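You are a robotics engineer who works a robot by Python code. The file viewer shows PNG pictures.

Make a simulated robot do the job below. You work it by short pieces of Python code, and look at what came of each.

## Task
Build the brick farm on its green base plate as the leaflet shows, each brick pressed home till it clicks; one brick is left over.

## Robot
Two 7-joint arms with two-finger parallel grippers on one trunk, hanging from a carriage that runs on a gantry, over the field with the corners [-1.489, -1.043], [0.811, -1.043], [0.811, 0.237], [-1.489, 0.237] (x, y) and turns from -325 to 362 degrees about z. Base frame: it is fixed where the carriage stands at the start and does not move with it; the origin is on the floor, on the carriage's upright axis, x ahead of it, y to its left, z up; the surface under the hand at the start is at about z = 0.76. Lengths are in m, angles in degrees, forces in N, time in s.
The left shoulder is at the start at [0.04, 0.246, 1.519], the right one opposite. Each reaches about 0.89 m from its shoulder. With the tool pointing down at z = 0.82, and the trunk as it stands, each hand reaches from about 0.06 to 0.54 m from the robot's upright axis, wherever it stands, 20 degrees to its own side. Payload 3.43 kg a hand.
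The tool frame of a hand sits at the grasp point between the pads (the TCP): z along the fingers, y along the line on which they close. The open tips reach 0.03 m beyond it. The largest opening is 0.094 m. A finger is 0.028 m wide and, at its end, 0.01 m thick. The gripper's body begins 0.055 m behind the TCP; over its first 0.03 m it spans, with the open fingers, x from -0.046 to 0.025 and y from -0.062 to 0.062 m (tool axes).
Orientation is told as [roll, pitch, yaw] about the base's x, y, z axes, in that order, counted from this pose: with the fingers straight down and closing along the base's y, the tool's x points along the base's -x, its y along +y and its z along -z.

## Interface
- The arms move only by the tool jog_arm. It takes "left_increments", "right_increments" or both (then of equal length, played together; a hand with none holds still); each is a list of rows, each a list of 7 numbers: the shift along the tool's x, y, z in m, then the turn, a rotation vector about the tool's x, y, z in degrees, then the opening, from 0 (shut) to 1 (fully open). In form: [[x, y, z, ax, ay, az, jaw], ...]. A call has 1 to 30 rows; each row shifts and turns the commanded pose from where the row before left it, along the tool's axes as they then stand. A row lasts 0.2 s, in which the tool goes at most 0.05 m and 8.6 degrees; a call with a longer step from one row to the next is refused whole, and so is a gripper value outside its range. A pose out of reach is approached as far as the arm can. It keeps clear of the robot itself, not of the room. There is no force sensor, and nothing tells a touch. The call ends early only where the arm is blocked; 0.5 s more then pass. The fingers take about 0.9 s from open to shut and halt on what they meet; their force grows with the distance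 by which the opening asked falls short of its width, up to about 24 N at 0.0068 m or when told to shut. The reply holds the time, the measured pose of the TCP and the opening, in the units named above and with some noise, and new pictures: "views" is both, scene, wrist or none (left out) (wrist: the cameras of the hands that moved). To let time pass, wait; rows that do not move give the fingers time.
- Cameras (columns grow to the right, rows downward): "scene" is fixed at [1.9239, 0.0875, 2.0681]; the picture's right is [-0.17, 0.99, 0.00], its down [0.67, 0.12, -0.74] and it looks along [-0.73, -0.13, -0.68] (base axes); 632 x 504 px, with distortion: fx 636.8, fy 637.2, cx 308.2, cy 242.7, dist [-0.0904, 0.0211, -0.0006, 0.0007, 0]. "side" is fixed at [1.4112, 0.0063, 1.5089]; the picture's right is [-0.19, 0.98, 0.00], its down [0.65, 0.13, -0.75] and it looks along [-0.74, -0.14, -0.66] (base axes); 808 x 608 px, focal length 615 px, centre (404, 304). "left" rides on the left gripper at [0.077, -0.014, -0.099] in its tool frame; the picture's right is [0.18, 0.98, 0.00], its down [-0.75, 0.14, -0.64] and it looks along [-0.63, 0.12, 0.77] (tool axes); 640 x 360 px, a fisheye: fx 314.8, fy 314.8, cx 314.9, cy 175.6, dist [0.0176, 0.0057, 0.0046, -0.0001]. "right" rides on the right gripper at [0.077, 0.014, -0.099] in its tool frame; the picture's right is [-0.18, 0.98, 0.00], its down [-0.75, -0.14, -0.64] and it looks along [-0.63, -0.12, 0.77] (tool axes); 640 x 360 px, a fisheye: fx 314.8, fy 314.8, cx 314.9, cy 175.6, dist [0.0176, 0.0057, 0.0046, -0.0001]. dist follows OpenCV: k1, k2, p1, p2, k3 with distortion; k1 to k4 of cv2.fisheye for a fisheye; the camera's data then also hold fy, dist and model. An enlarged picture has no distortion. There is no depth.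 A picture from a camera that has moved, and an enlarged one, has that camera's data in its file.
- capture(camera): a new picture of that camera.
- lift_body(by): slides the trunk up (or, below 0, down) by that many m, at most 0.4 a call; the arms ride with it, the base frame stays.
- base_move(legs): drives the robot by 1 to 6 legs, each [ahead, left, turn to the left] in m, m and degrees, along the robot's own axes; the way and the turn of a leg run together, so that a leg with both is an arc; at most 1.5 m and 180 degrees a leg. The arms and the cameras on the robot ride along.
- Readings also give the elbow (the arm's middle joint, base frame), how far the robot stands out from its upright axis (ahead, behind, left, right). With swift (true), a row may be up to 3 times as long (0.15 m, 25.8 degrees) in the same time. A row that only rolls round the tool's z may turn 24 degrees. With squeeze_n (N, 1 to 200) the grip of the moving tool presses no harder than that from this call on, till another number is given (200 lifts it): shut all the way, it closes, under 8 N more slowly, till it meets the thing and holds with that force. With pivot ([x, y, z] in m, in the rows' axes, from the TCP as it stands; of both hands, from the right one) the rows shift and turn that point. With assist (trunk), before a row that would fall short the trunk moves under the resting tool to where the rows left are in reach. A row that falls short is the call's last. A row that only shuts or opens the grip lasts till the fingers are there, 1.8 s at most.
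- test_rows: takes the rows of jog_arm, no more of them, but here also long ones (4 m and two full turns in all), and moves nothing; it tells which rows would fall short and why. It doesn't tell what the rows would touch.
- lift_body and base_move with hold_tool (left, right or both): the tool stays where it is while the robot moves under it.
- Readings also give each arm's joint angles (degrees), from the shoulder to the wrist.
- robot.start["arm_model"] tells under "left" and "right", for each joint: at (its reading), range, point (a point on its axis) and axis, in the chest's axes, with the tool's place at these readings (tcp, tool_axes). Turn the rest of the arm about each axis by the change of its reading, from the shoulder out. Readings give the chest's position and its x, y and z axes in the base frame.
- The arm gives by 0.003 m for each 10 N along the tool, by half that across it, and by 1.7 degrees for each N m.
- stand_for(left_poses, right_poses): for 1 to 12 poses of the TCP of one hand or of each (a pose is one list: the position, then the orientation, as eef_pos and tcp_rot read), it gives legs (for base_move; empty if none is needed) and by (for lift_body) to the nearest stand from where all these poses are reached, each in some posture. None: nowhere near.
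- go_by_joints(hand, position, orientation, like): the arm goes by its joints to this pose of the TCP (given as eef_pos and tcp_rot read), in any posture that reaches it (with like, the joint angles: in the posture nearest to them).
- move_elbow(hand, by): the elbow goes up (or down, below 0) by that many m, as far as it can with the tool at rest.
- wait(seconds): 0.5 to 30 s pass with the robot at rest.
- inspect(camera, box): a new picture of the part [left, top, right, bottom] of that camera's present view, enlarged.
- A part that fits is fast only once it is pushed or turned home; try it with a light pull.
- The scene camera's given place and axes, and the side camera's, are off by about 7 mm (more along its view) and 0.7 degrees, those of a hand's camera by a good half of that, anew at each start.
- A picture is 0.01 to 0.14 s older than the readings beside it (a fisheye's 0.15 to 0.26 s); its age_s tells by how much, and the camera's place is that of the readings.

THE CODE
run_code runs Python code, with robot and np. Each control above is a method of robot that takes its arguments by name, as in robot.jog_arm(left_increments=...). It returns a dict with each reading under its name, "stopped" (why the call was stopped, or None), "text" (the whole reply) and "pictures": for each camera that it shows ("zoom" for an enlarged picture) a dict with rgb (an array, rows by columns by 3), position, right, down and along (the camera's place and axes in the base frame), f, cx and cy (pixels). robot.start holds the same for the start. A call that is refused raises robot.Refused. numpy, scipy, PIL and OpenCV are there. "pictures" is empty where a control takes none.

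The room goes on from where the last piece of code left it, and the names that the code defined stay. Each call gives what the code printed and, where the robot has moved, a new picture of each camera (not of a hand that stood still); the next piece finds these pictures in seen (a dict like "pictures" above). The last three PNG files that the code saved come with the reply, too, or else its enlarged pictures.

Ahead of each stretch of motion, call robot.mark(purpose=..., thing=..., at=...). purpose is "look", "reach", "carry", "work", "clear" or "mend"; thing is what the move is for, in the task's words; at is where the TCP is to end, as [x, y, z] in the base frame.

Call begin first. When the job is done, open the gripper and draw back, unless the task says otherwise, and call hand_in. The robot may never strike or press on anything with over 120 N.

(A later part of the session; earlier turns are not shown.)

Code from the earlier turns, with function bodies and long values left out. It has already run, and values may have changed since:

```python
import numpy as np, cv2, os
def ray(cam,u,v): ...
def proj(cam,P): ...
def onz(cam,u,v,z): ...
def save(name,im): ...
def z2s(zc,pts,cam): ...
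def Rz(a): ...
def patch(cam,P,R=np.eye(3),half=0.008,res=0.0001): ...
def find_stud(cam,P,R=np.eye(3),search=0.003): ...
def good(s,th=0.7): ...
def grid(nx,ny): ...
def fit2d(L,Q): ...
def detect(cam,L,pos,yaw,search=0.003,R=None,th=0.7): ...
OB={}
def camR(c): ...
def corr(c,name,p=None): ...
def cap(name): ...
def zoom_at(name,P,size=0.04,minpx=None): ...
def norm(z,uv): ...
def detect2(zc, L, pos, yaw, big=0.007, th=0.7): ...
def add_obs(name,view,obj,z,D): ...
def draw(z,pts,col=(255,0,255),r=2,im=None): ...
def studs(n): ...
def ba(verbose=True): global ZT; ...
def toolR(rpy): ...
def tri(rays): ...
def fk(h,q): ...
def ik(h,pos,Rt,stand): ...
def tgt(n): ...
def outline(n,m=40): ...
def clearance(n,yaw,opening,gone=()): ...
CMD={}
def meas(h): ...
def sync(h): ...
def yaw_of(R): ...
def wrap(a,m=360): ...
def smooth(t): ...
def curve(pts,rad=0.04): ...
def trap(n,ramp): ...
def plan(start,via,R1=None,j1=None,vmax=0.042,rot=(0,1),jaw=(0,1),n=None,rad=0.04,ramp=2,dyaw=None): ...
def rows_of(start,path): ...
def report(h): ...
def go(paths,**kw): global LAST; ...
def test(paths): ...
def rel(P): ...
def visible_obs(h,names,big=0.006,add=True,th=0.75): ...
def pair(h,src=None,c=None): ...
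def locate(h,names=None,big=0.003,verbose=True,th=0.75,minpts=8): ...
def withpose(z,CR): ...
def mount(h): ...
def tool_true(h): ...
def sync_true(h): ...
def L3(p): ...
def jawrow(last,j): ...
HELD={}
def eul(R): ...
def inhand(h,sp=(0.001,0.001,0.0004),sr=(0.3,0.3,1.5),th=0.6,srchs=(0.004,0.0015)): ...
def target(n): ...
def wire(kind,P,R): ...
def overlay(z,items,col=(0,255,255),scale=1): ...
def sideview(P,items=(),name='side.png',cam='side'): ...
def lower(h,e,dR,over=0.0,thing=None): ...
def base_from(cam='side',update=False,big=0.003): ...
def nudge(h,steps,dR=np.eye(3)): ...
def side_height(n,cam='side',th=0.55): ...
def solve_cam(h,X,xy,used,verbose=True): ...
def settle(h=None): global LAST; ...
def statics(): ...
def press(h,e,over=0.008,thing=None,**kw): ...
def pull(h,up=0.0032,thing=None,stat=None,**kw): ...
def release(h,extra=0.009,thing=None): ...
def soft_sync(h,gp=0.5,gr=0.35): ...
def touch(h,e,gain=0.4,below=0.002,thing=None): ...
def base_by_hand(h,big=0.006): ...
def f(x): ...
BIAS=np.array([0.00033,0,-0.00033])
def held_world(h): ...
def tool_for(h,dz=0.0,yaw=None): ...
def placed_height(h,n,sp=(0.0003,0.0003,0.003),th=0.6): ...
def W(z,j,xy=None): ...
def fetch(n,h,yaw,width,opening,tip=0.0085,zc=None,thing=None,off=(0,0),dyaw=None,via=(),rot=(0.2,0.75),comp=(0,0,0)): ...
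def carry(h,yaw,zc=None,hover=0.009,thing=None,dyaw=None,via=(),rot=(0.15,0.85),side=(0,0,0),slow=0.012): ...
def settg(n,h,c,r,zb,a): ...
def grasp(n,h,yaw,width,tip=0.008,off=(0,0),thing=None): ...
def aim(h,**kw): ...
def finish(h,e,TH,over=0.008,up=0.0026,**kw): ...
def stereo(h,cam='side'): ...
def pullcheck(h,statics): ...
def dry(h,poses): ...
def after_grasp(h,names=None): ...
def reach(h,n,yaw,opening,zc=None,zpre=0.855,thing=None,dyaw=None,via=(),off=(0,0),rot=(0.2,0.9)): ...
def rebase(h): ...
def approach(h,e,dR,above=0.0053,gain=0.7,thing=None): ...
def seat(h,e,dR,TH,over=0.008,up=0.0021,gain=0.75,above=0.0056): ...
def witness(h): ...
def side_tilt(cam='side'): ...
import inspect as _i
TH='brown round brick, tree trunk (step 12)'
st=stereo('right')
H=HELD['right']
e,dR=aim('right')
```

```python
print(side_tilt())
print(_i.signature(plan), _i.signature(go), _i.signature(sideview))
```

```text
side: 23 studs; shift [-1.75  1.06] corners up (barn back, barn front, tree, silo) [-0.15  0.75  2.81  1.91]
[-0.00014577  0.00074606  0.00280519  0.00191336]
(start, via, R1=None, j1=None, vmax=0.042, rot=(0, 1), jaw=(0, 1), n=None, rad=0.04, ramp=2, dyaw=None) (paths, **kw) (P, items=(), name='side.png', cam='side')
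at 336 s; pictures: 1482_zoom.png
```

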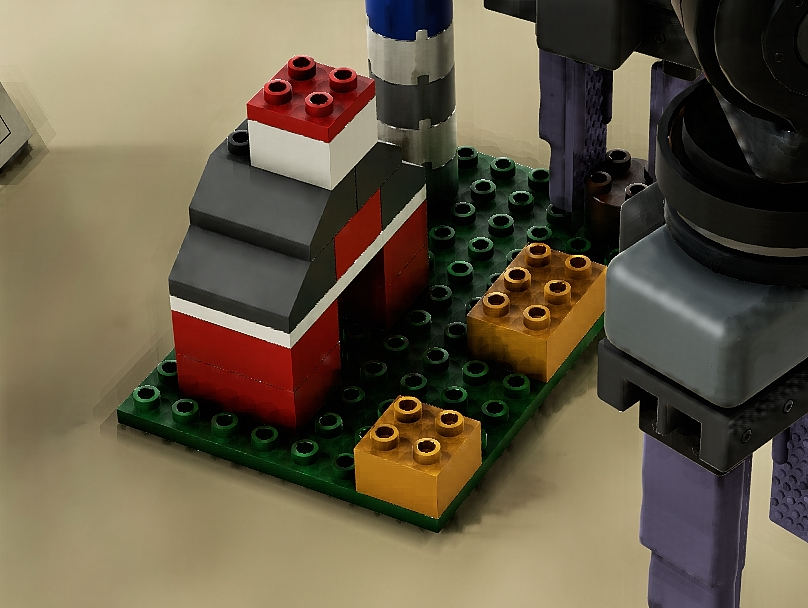

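```python
release('right',thing=TH)
p=CMD['right']['p'].copy()
end=np.array([0.22,-0.09,0.92])
robot.mark(purpose='clear',thing=TH,at=end.tolist())
path=plan(CMD['right'],[np.array([p[0],p[1],0.868]),end],j1=1.0,jaw=(0.5,1),rad=0.025)
go({'right':path})
settle()
base_from(update=True,big=0.005)
KW=dict(sp=(0.00012,0.0002,0.003),sr=(0.1,0.1,0.1))
locate('left',statics(),big=0.004)
```

```text
right t 337.1 pos [ 0.4211 -0.1288  0.8044] rot [0.1, -0.1, -17.2] w 0.0411 meas-cmd mm [-0.9  0.9 -1.7] deg [ 0.   -0.1   0.16] q [44.8, 23.3, -105.8, 87.3, -50.7, -38.9, 74.1]
right t 339.4 pos [ 0.2195 -0.0894  0.9183] rot [-0.1, 0.1, -17.2] w 0.094 meas-cmd mm [-0.5  0.6 -1.7] deg [-0.13  0.15  0.16] q [51.1, 65.1, -105.7, 120.6, -49.1, -38.0, 61.7]
base by side 27 moved mm [-0.78  1.27] deg 0.05 scale 1.0003 rms 0.1
left located {'lime': 4} dropped 0 rms mm 0.011 shift [-1.25  1.95 -0.46] [0.03 0.02 0.  ]
at 340 s; pictures: scene, right, side, 1487_zoom.png, 1489_zoom.png
```

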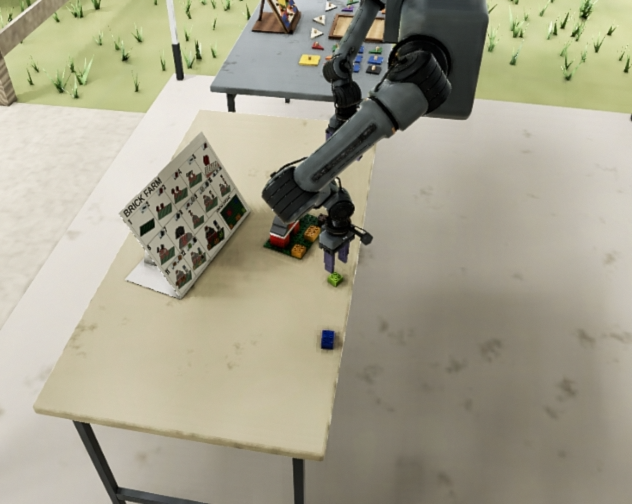

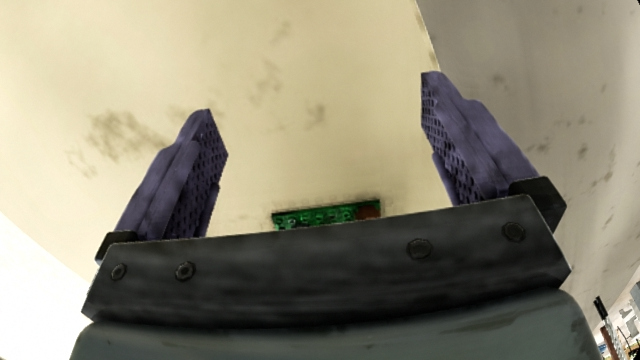

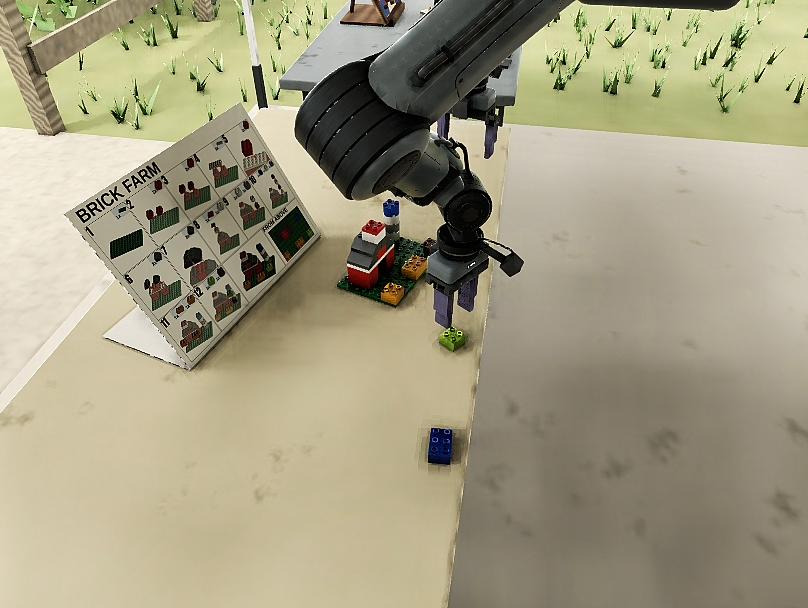

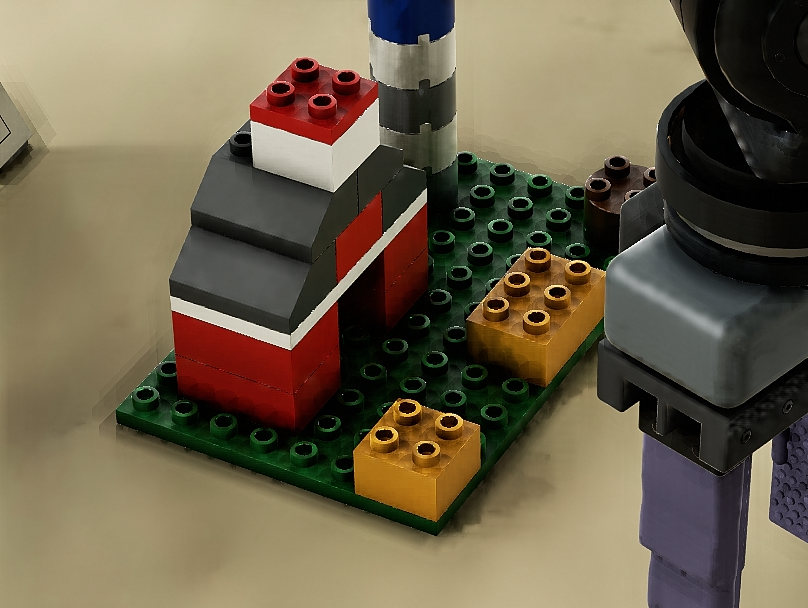

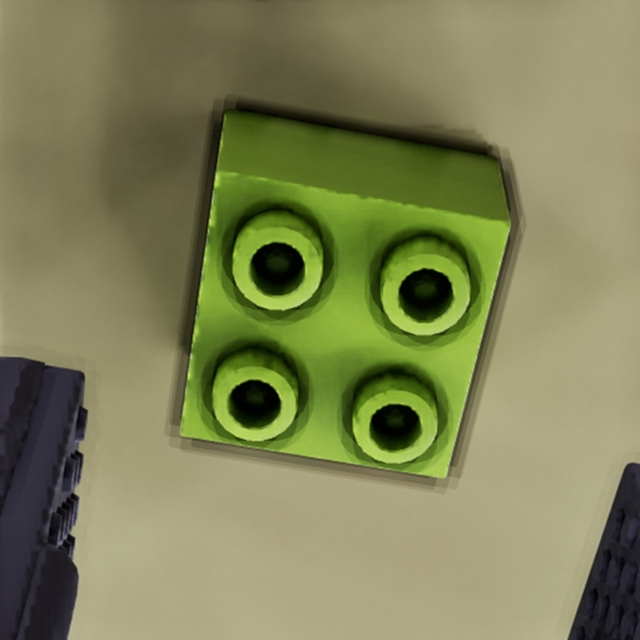

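```python
TH='lime 2x2 brick, tree top (step 12)'
soft_sync('left',0.3,0.3)
grasp('lime','left',OB['lime']['yaw']-180,0.032,tip=0.0085,thing=TH)
after_grasp('left')
print(target('lime')[0])
```

```text
left true-cmd mm [-0.39 -0.05 -1.31] deg [-0.13 -0.01  0.04]
left t 341.9 pos [ 0.6655 -0.0525  0.7959] rot [0.3, -0.2, -123.0] w 0.0305 meas-cmd mm [ 0.3  1.  -2.6] deg [-0.33 -0.14  0.04] q [50.0, 28.8, -124.6, 98.1, -37.0, -41.1, 116.2]
left located {} dropped 0 rms mm None shift [0. 0. 0.] [0. 0. 0.]
true-cmd [ 2.24 -1.4   0.02] [-0.14 -0.06 -0.03]
in hand lime 4 p mm [-2.1  -0.04 14.76] change [-2.07  2.63 -0.06] [-0.01 -0.05 -0.23] up in tool [-0.04  0.11] rms 0.055
[ 0.42211964 -0.12897365  0.80931936]
at 342 s; pictures: scene, left, side, held.png
```

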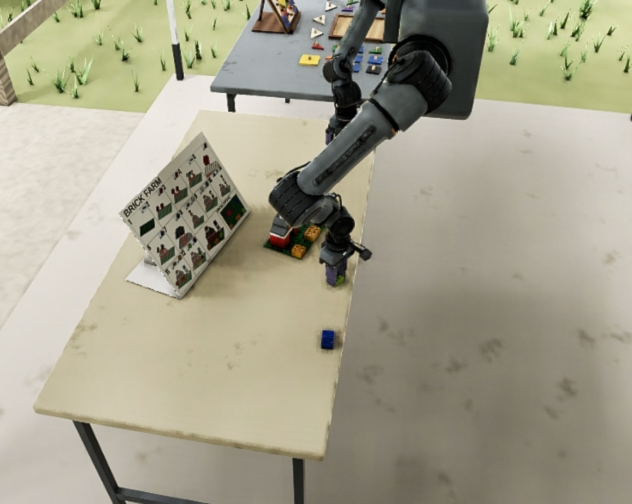

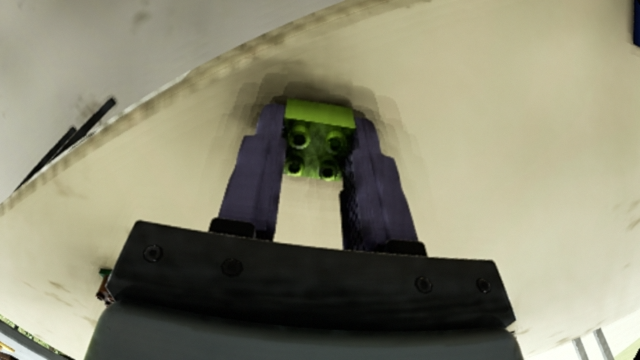

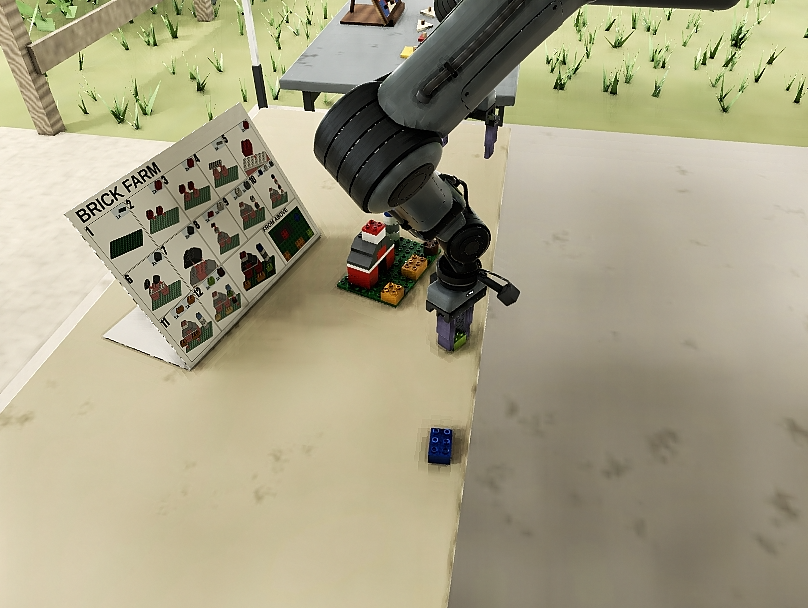

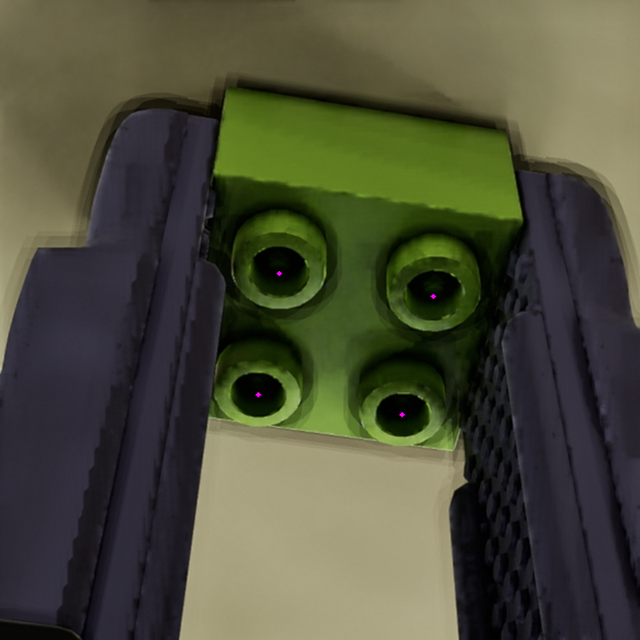

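```python
carry('left',-108,zc=0.862,hover=0.009,thing=TH)
settle()
base_from(update=True,big=0.005)
e,dR=aim('left')
rebase('left')
e,dR=aim('left')
soft_sync('left',0.3,0.3)
st=stereo('left')
```

```text
12 rows every row is in reach yaw -123.0 -> -107.5
left t 345.3 pos [ 0.4225 -0.1262  0.8315] rot [0.2, 0.3, -107.7] w 0.0305 meas-cmd mm [-0.2  1.1 -1.2] deg [ 0.3  -0.19 -0.2 ] q [47.2, -7.6, -107.4, 65.5, -61.5, -33.9, 142.4]
base by side 28 moved mm [0.03 0.02] deg 0.01 scale 1.0006 rms 0.12
left located {'base': 18} dropped 0 rms mm 0.038 shift [-1.04  1.71 -0.06] [ 0.04 -0.05  0.06]
in hand lime 3 p mm [-2.09 -0.12 14.73] change [ 0.01 -0.07 -0.03] [-0.01 -0.01  0.02] up in tool [-0.03  0.11] rms 0.043
true-cmd [ 0.46  0.21 -0.96] | to go mm [-0.4  -0.29 -8.06] deg [-0.21  0.13  0.22]
left located {'base': 18} dropped 0 rms mm 0.036 shift [-1.04  1.7  -0.04] [ 0.04 -0.05  0.06]
in hand lime 3 p mm [-2.08 -0.12 14.71] change [ 0.01 -0.01 -0.02] [-0.01 -0.01  0.02] up in tool [-0.02  0.1 ] rms 0.04
true-cmd [ 0.46  0.21 -0.95] | to go mm [-0.39 -0.3  -8.09] deg [-0.2   0.13  0.24]
left true-cmd mm [ 0.46  0.21 -0.95] deg [ 0.22 -0.12 -0.19]
stereo minus estimate, tool axes mm [[0.89, -0.01, -1.04]]
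at 346 s; pictures: scene, left, side, held.png
```

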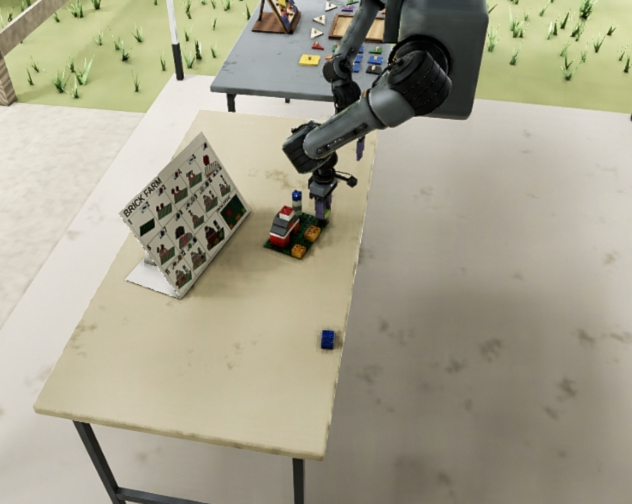

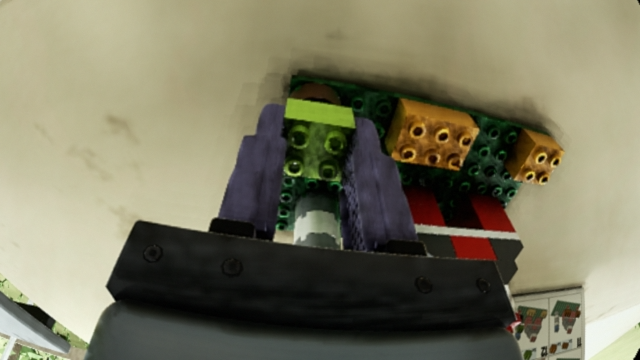

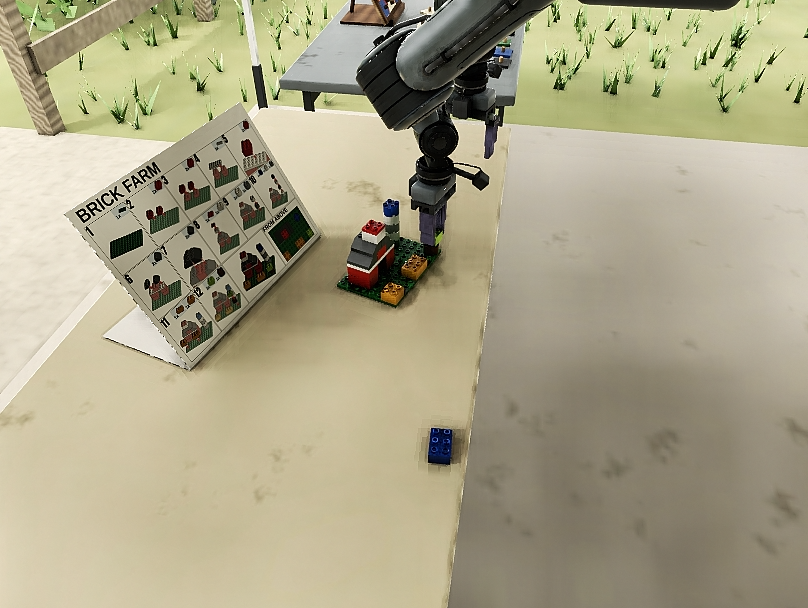

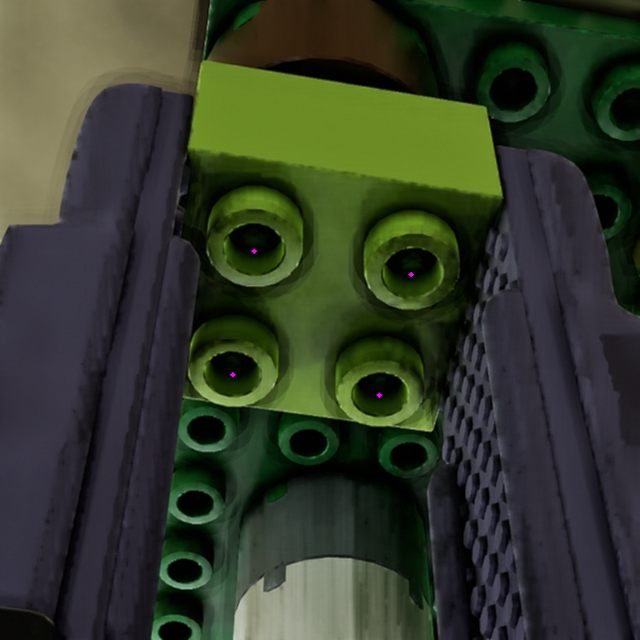

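```python
for k in range(3): st=stereo('left')
hw=held_world('left'); print(hw)
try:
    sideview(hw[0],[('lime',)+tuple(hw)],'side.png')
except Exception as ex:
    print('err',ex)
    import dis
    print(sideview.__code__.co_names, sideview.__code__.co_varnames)
```

```text
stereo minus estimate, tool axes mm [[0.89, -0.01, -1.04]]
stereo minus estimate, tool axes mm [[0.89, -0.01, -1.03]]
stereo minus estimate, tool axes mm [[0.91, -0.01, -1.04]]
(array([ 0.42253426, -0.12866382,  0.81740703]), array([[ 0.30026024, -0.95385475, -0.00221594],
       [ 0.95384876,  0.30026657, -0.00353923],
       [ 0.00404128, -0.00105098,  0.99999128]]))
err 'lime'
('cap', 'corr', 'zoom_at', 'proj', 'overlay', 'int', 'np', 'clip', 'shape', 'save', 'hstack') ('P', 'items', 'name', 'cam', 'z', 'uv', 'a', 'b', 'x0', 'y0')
at 346 s; pictures: 1517_zoom.png, 1519_zoom.png, 1521_zoom.png
```

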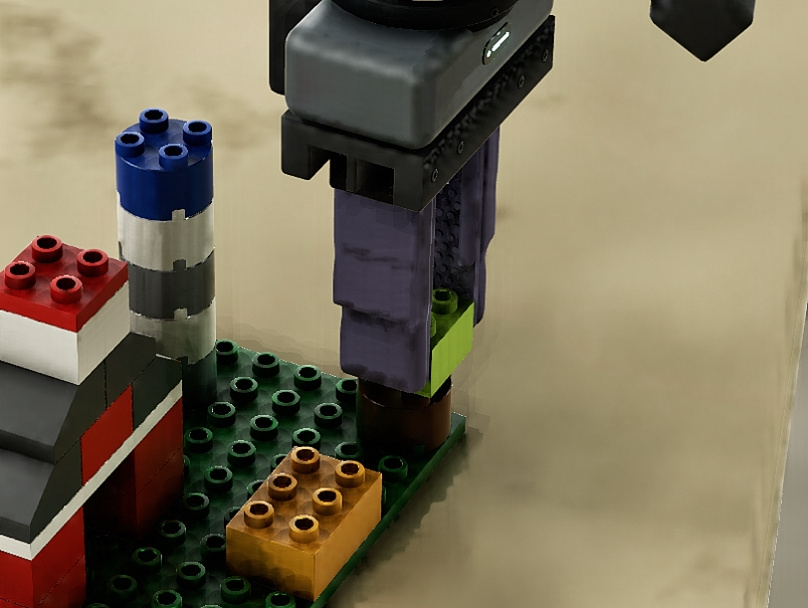

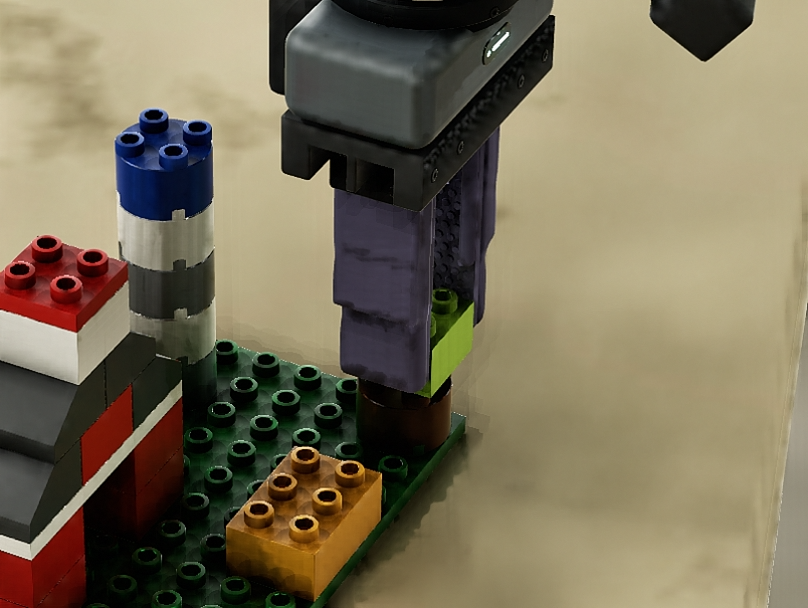

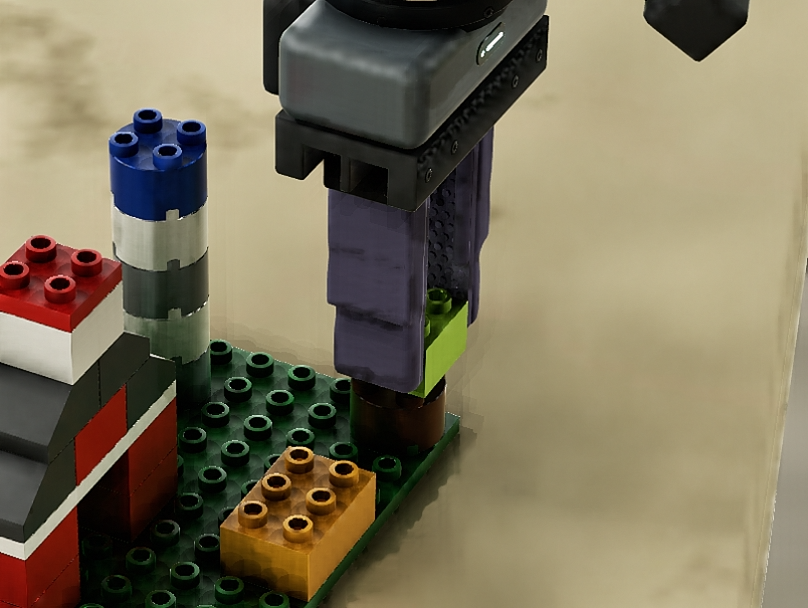

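```python
H=HELD['left']; H['p']=H['p']+np.mean(st,0)-BIAS; rebase('left')
e,dR=aim('left')
seat('left',e,dR,TH,gain=0.6,up=0.003,over=0.0065)
```

```text
left located {'base': 18} dropped 0 rms mm 0.036 shift [-1.05  1.7  -0.05] [ 0.04 -0.06  0.06]
in hand lime 3 p mm [-1.51 -0.13 13.91] change [-0.01  0.01 -0.09] [0.   0.   0.02] up in tool [-0.02  0.1 ] rms 0.027
true-cmd [ 0.32  0.15 -0.67] | to go mm [-0.55 -0.85 -8.89] deg [-0.2   0.13  0.25]
left t 346.3 pos [ 0.4241 -0.1266  0.8291] rot [0.2, 0.3, -107.7] w 0.0305 meas-cmd mm [ 1.6  1.1 -0.1] deg [ 0.23 -0.15 -0.15] q [47.0, -7.7, -107.6, 65.0, -61.0, -33.8, 141.9]
left located {'base': 19} dropped 0 rms mm 0.058 shift [-2.35  1.82 -2.18] [-0.01  0.06  0.04]
in hand lime 3 p mm [-1.51 -0.13 13.91] change [-0.01  0.01 -0.1 ] [0.   0.   0.01] up in tool [-0.02  0.1 ] rms 0.025
true-cmd [ 0.83  0.54 -0.04] | to go mm [-0.73 -0.73 -6.23] deg [-0.23  0.1   0.3 ]
commanded [-0.33 -0.51 -3.29] got [ 0.18 -0.11 -2.66]
left t 347.4 pos [ 0.4226 -0.1281  0.8258] rot [0.3, 0.3, -107.7] w 0.0305 meas-cmd mm [ 0.5 -0.   0.4] deg [ 0.2  -0.25 -0.15] q [46.7, -8.1, -107.7, 64.1, -60.8, -33.7, 141.5]
left located {'base': 20} dropped 0 rms mm 0.047 shift [-1.25  2.06 -1.6 ] [-0.06  0.05  0.12]
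in hand lime 3 p mm [-1.51 -0.13 13.91] change [-0.01  0.   -0.09] [-0.   -0.    0.02] up in tool [-0.02  0.1 ] rms 0.031
true-cmd [-0.19  0.6   1.77] | to go mm [ 0.64 -0.42 -4.3 ] deg [-0.16  0.2   0.28]
commanded [-0.36 -0.37 -3.73] got [-1.37 -0.32 -1.93]
NOT ENTERED
at 348 s; pictures: scene, left, side, held.png
```

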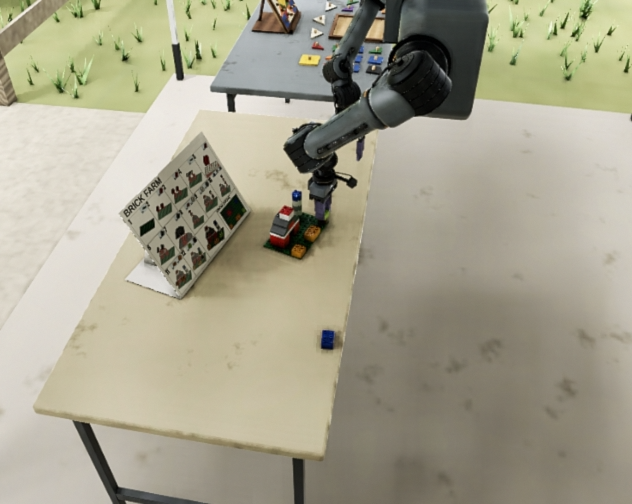

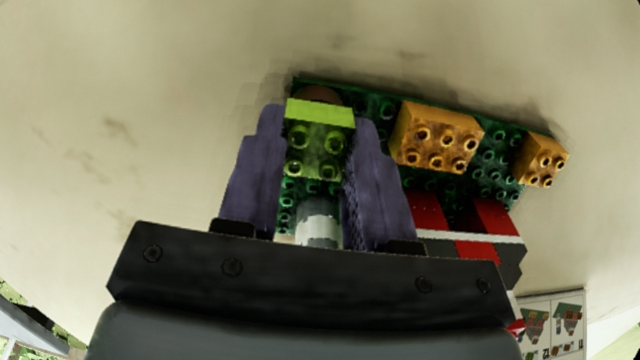

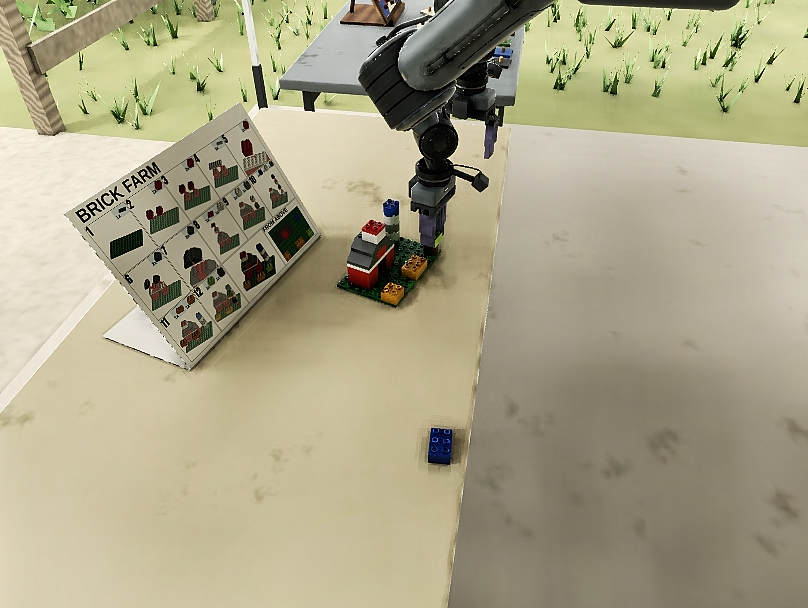

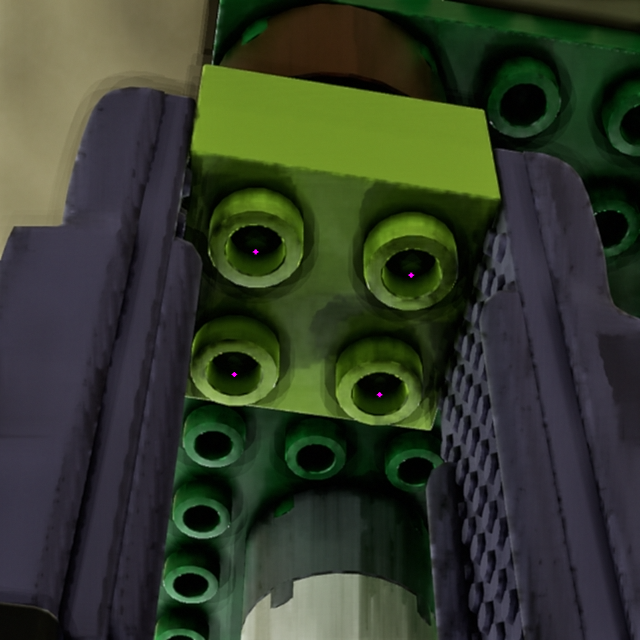

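```python
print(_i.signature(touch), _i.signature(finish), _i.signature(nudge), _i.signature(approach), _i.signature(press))
base_from(update=False,big=0.005)
e,dR=aim('left')
stereo('left')
```

```text
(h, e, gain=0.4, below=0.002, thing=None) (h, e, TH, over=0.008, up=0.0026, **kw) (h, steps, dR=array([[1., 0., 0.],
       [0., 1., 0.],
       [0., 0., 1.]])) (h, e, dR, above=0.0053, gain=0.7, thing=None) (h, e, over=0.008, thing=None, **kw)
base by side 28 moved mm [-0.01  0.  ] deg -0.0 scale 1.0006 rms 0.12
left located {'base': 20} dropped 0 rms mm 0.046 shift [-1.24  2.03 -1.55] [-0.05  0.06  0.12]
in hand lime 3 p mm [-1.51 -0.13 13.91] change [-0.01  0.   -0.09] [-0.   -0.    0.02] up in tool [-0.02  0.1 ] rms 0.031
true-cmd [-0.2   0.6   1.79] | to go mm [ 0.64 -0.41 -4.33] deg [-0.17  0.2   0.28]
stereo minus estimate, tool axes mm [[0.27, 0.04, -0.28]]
at 348 s; pictures: held.png
```

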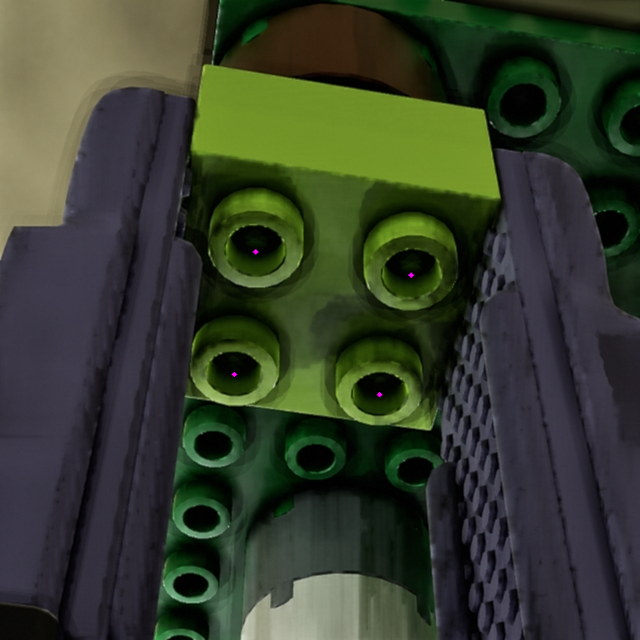

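```python
robot.mark(purpose='carry',thing=TH,at=(CMD['left']['p']+np.array([0.0007,-0.0005,0])).tolist())
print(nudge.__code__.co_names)
r=nudge('left',[[0.7,-0.5,0.0]])
print(type(r))
```

```text
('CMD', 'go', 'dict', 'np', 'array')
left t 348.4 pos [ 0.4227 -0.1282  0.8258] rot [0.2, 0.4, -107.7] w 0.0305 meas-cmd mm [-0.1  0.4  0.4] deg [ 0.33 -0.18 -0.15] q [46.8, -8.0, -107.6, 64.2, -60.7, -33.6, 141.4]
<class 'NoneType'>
at 348 s; pictures: scene, side
```

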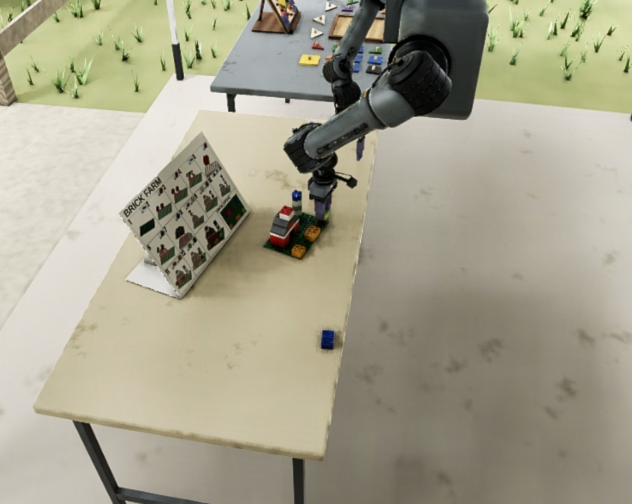

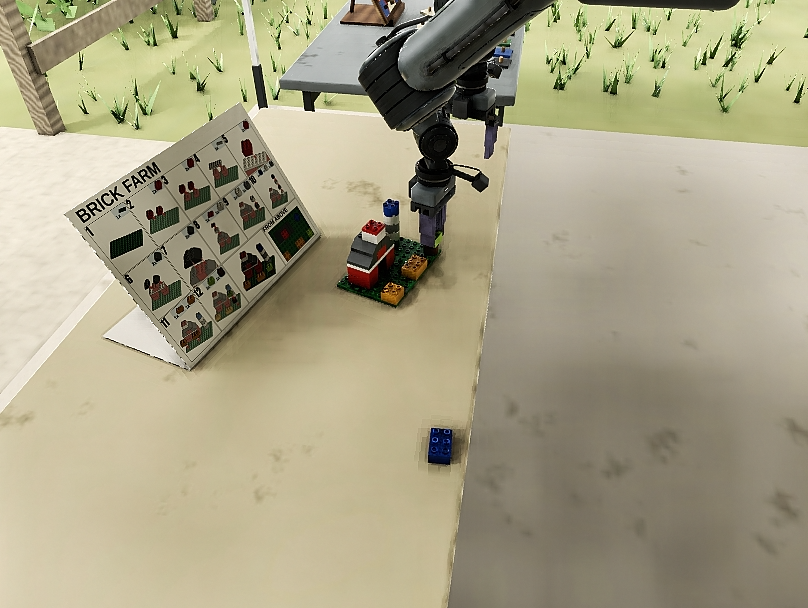

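```python
settle()
e,dR=aim('left')
```

```text
left located {'base': 19} dropped 0 rms mm 0.054 shift [-1.16  2.07 -1.56] [-0.04  0.07  0.11]
in hand lime 3 p mm [-1.51 -0.13 13.92] change [-0.01  0.   -0.09] [-0.   -0.    0.02] up in tool [-0.02  0.1 ] rms 0.036
true-cmd [-0.75  1.05  1.81] | to go mm [ 0.52 -0.38 -4.34] deg [-0.24  0.08  0.31]
at 349 s; pictures: scene, side, held.png
```

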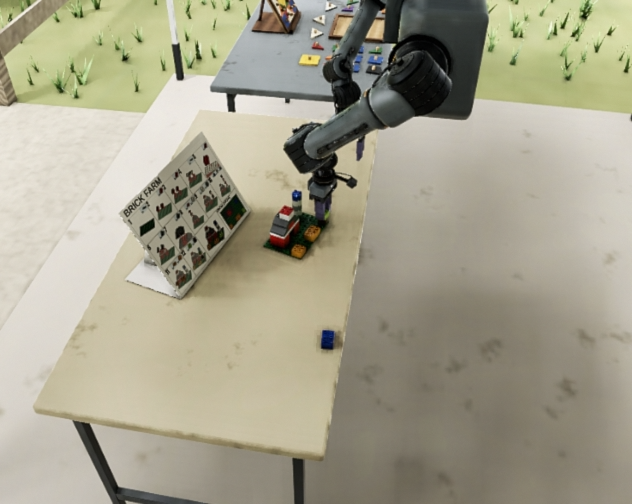

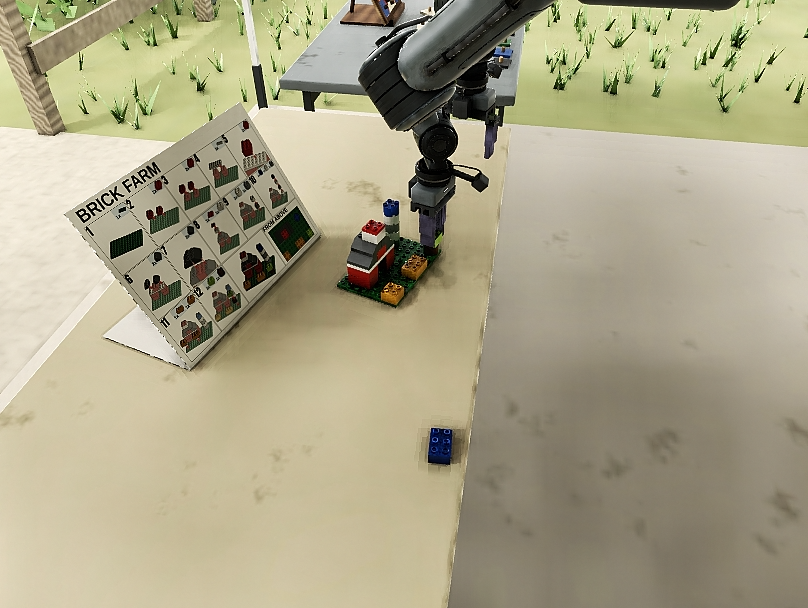

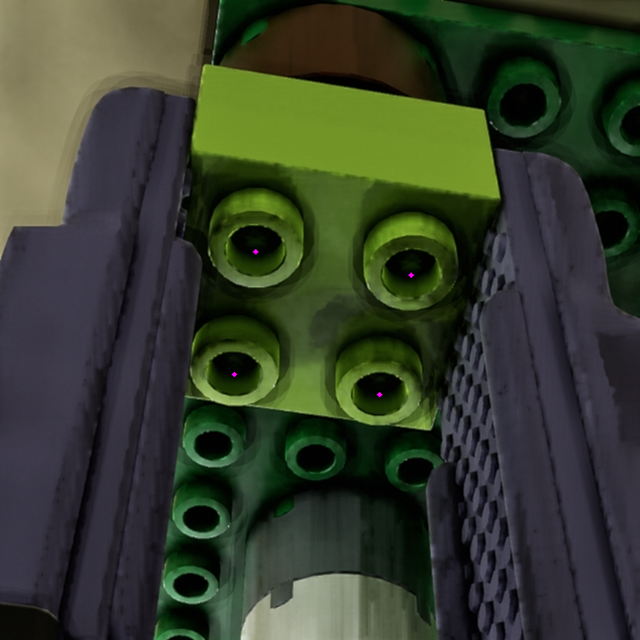

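```python
robot.mark(purpose='carry',thing=TH,at=(CMD['left']['p']+np.array([0,0,0.0012])).tolist())
nudge('left',[[0,0,1.2]])
settle()
e,dR=aim('left')
```

```text
left t 349.1 pos [ 0.4228 -0.1282  0.8258] rot [0.2, 0.3, -107.7] w 0.0305 meas-cmd mm [-0.   0.4 -0.8] deg [ 0.23 -0.15 -0.15] q [46.8, -7.9, -107.6, 64.3, -60.7, -33.6, 141.4]
left located {'base': 17} dropped 0 rms mm 0.065 shift [-1.75  2.36  0.11] [-0.02  0.02  0.12]
in hand lime 3 p mm [-1.51 -0.13 13.91] change [-0.01  0.   -0.09] [-0.   -0.    0.02] up in tool [-0.02  0.1 ] rms 0.034
true-cmd [-0.58  0.87  0.66] | to go mm [ 0.37 -0.21 -4.39] deg [-0.26  0.03  0.27]
at 350 s; pictures: scene, side, held.png
```

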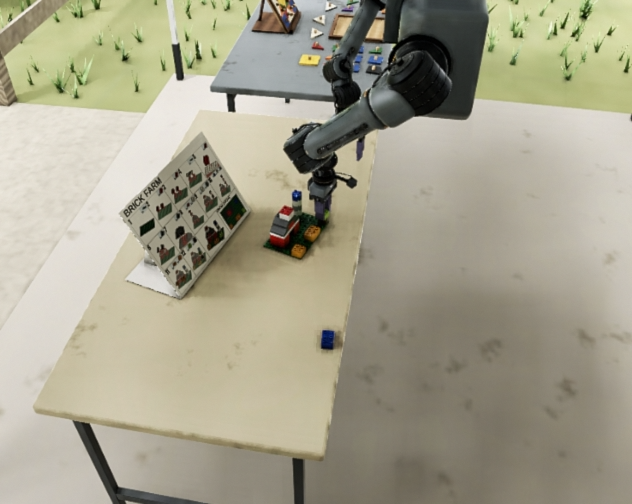

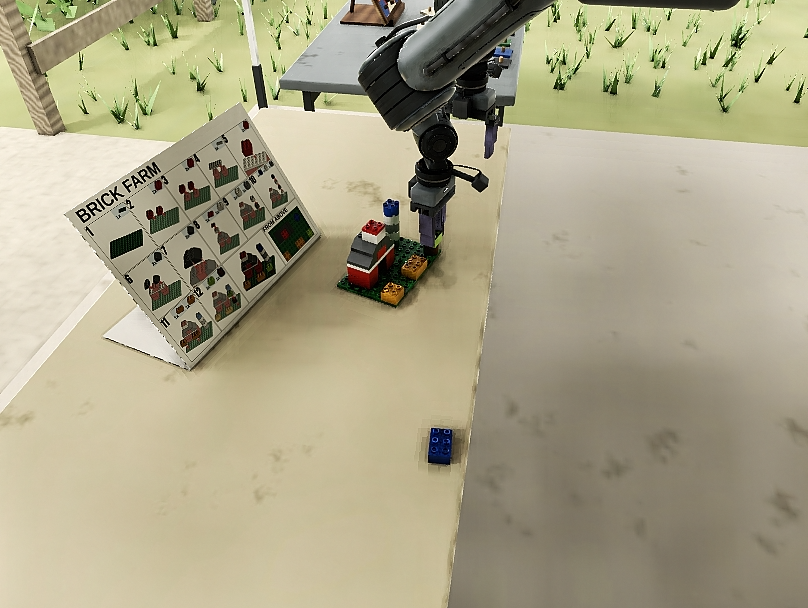

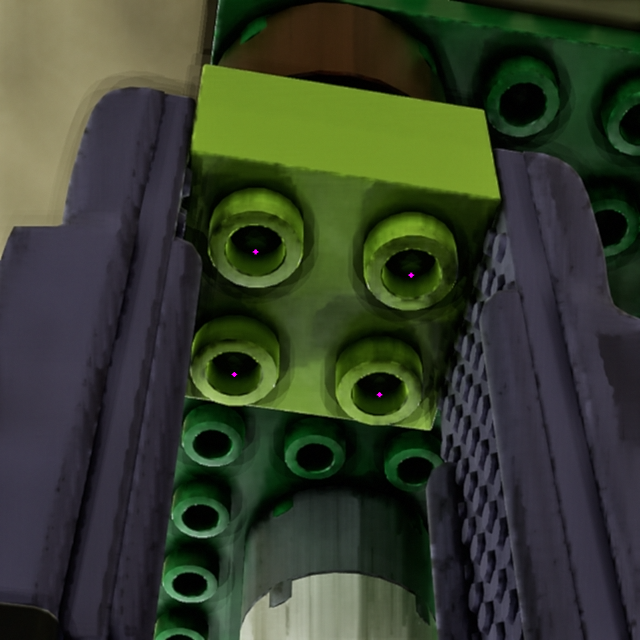

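```python
import cv2
from PIL import Image
H=HELD['left']; z=H['z']
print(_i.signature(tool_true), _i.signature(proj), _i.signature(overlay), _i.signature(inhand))
tp,tR=tool_true('left')
def prj(Pw):
    Pt=(np.asarray(Pw)-tp)@tR
    d=Pt-z['position']
    x=d@z['right']; y=d@z['down']; w=d@z['along']
    return np.stack([z['cx']+z['f']*x/w, z['cy']+z['f']*y/w],-1)
S=3
im=cv2.resize((255*(z['rgb']/255.)**0.6).astype(np.uint8),None,fx=S,fy=S,interpolation=cv2.INTER_CUBIC)
def dots(P,c):
    for u,v in prj(P): cv2.circle(im,(int((u+.5)*S),int((v+.5)*S)),1,c,-1)
bp,bR=target('brownR')
a=np.linspace(0,2*np.pi,120)
for dz in (0,-0.0192):
    dots(bp+np.stack([0.0159*np.cos(a),0.0159*np.sin(a),dz+0*a],-1),(255,0,255))
lp,lR=held_world('left')
t=np.linspace(-0.0159,0.0159,40)
for dz in (0,-0.0192):
    for s in (-0.0159,0.0159):
        dots(lp+np.stack([t,s+0*t,dz+0*t],-1)@lR.T,(255,0,0))
        dots(lp+np.stack([s+0*t,t,dz+0*t],-1)@lR.T,(255,0,0))
Image.fromarray(im[0:1400,500:1700]).save('chk.png')
```

```text
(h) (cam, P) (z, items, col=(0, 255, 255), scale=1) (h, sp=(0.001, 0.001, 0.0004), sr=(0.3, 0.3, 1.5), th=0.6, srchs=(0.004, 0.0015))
at 350 s; pictures: chk.png
```

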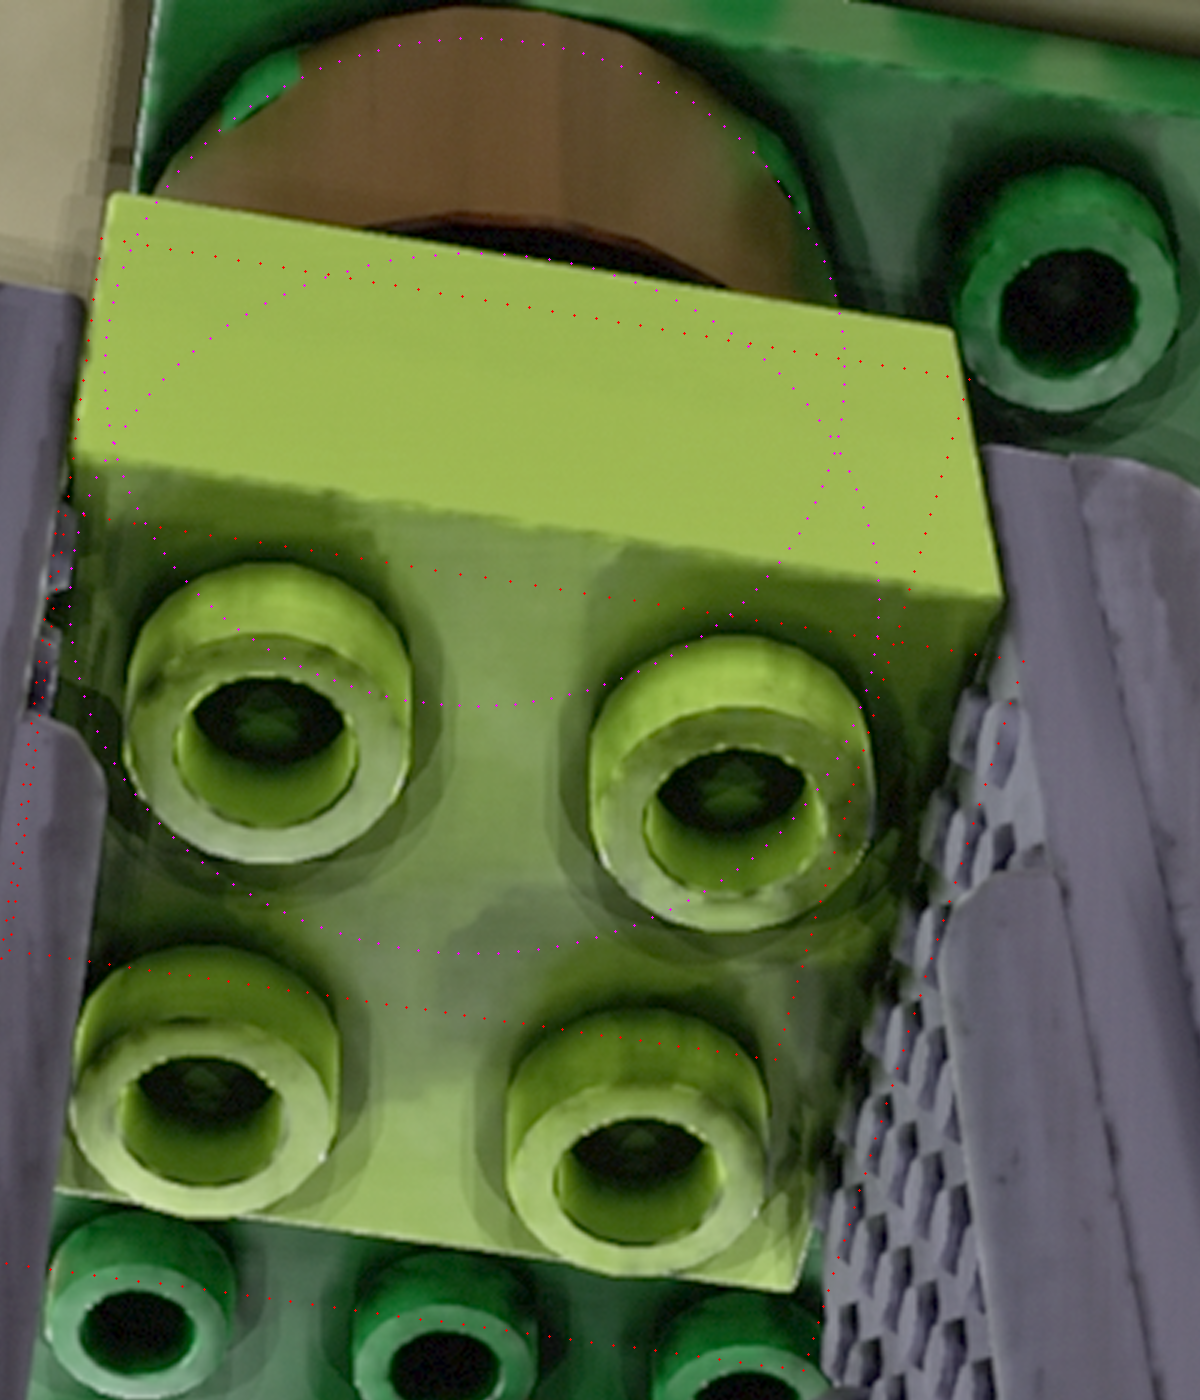

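```python
im=cv2.resize((255*(z['rgb']/255.)**0.6).astype(np.uint8),None,fx=S,fy=S,interpolation=cv2.INTER_CUBIC)
def dots(P,c):
    for u,v in prj(P): cv2.circle(im,(int((u+.5)*S),int((v+.5)*S)),2,c,-1)
for dz in (-0.0045,-0.0237):
    dots(bp+np.stack([0.0159*np.cos(a),0.0159*np.sin(a),dz+0*a],-1),(255,0,255))
for dz in (-0.0045,-0.0237):
    for s in (-0.0159,0.0159):
        dots(lp+np.stack([t,s+0*t,dz+0*t],-1)@lR.T,(255,0,0))
        dots(lp+np.stack([s+0*t,t,dz+0*t],-1)@lR.T,(255,0,0))
Image.fromarray(im[0:1400,500:1700]).save('chk.png')
```

```text
at 350 s; pictures: chk.png
```

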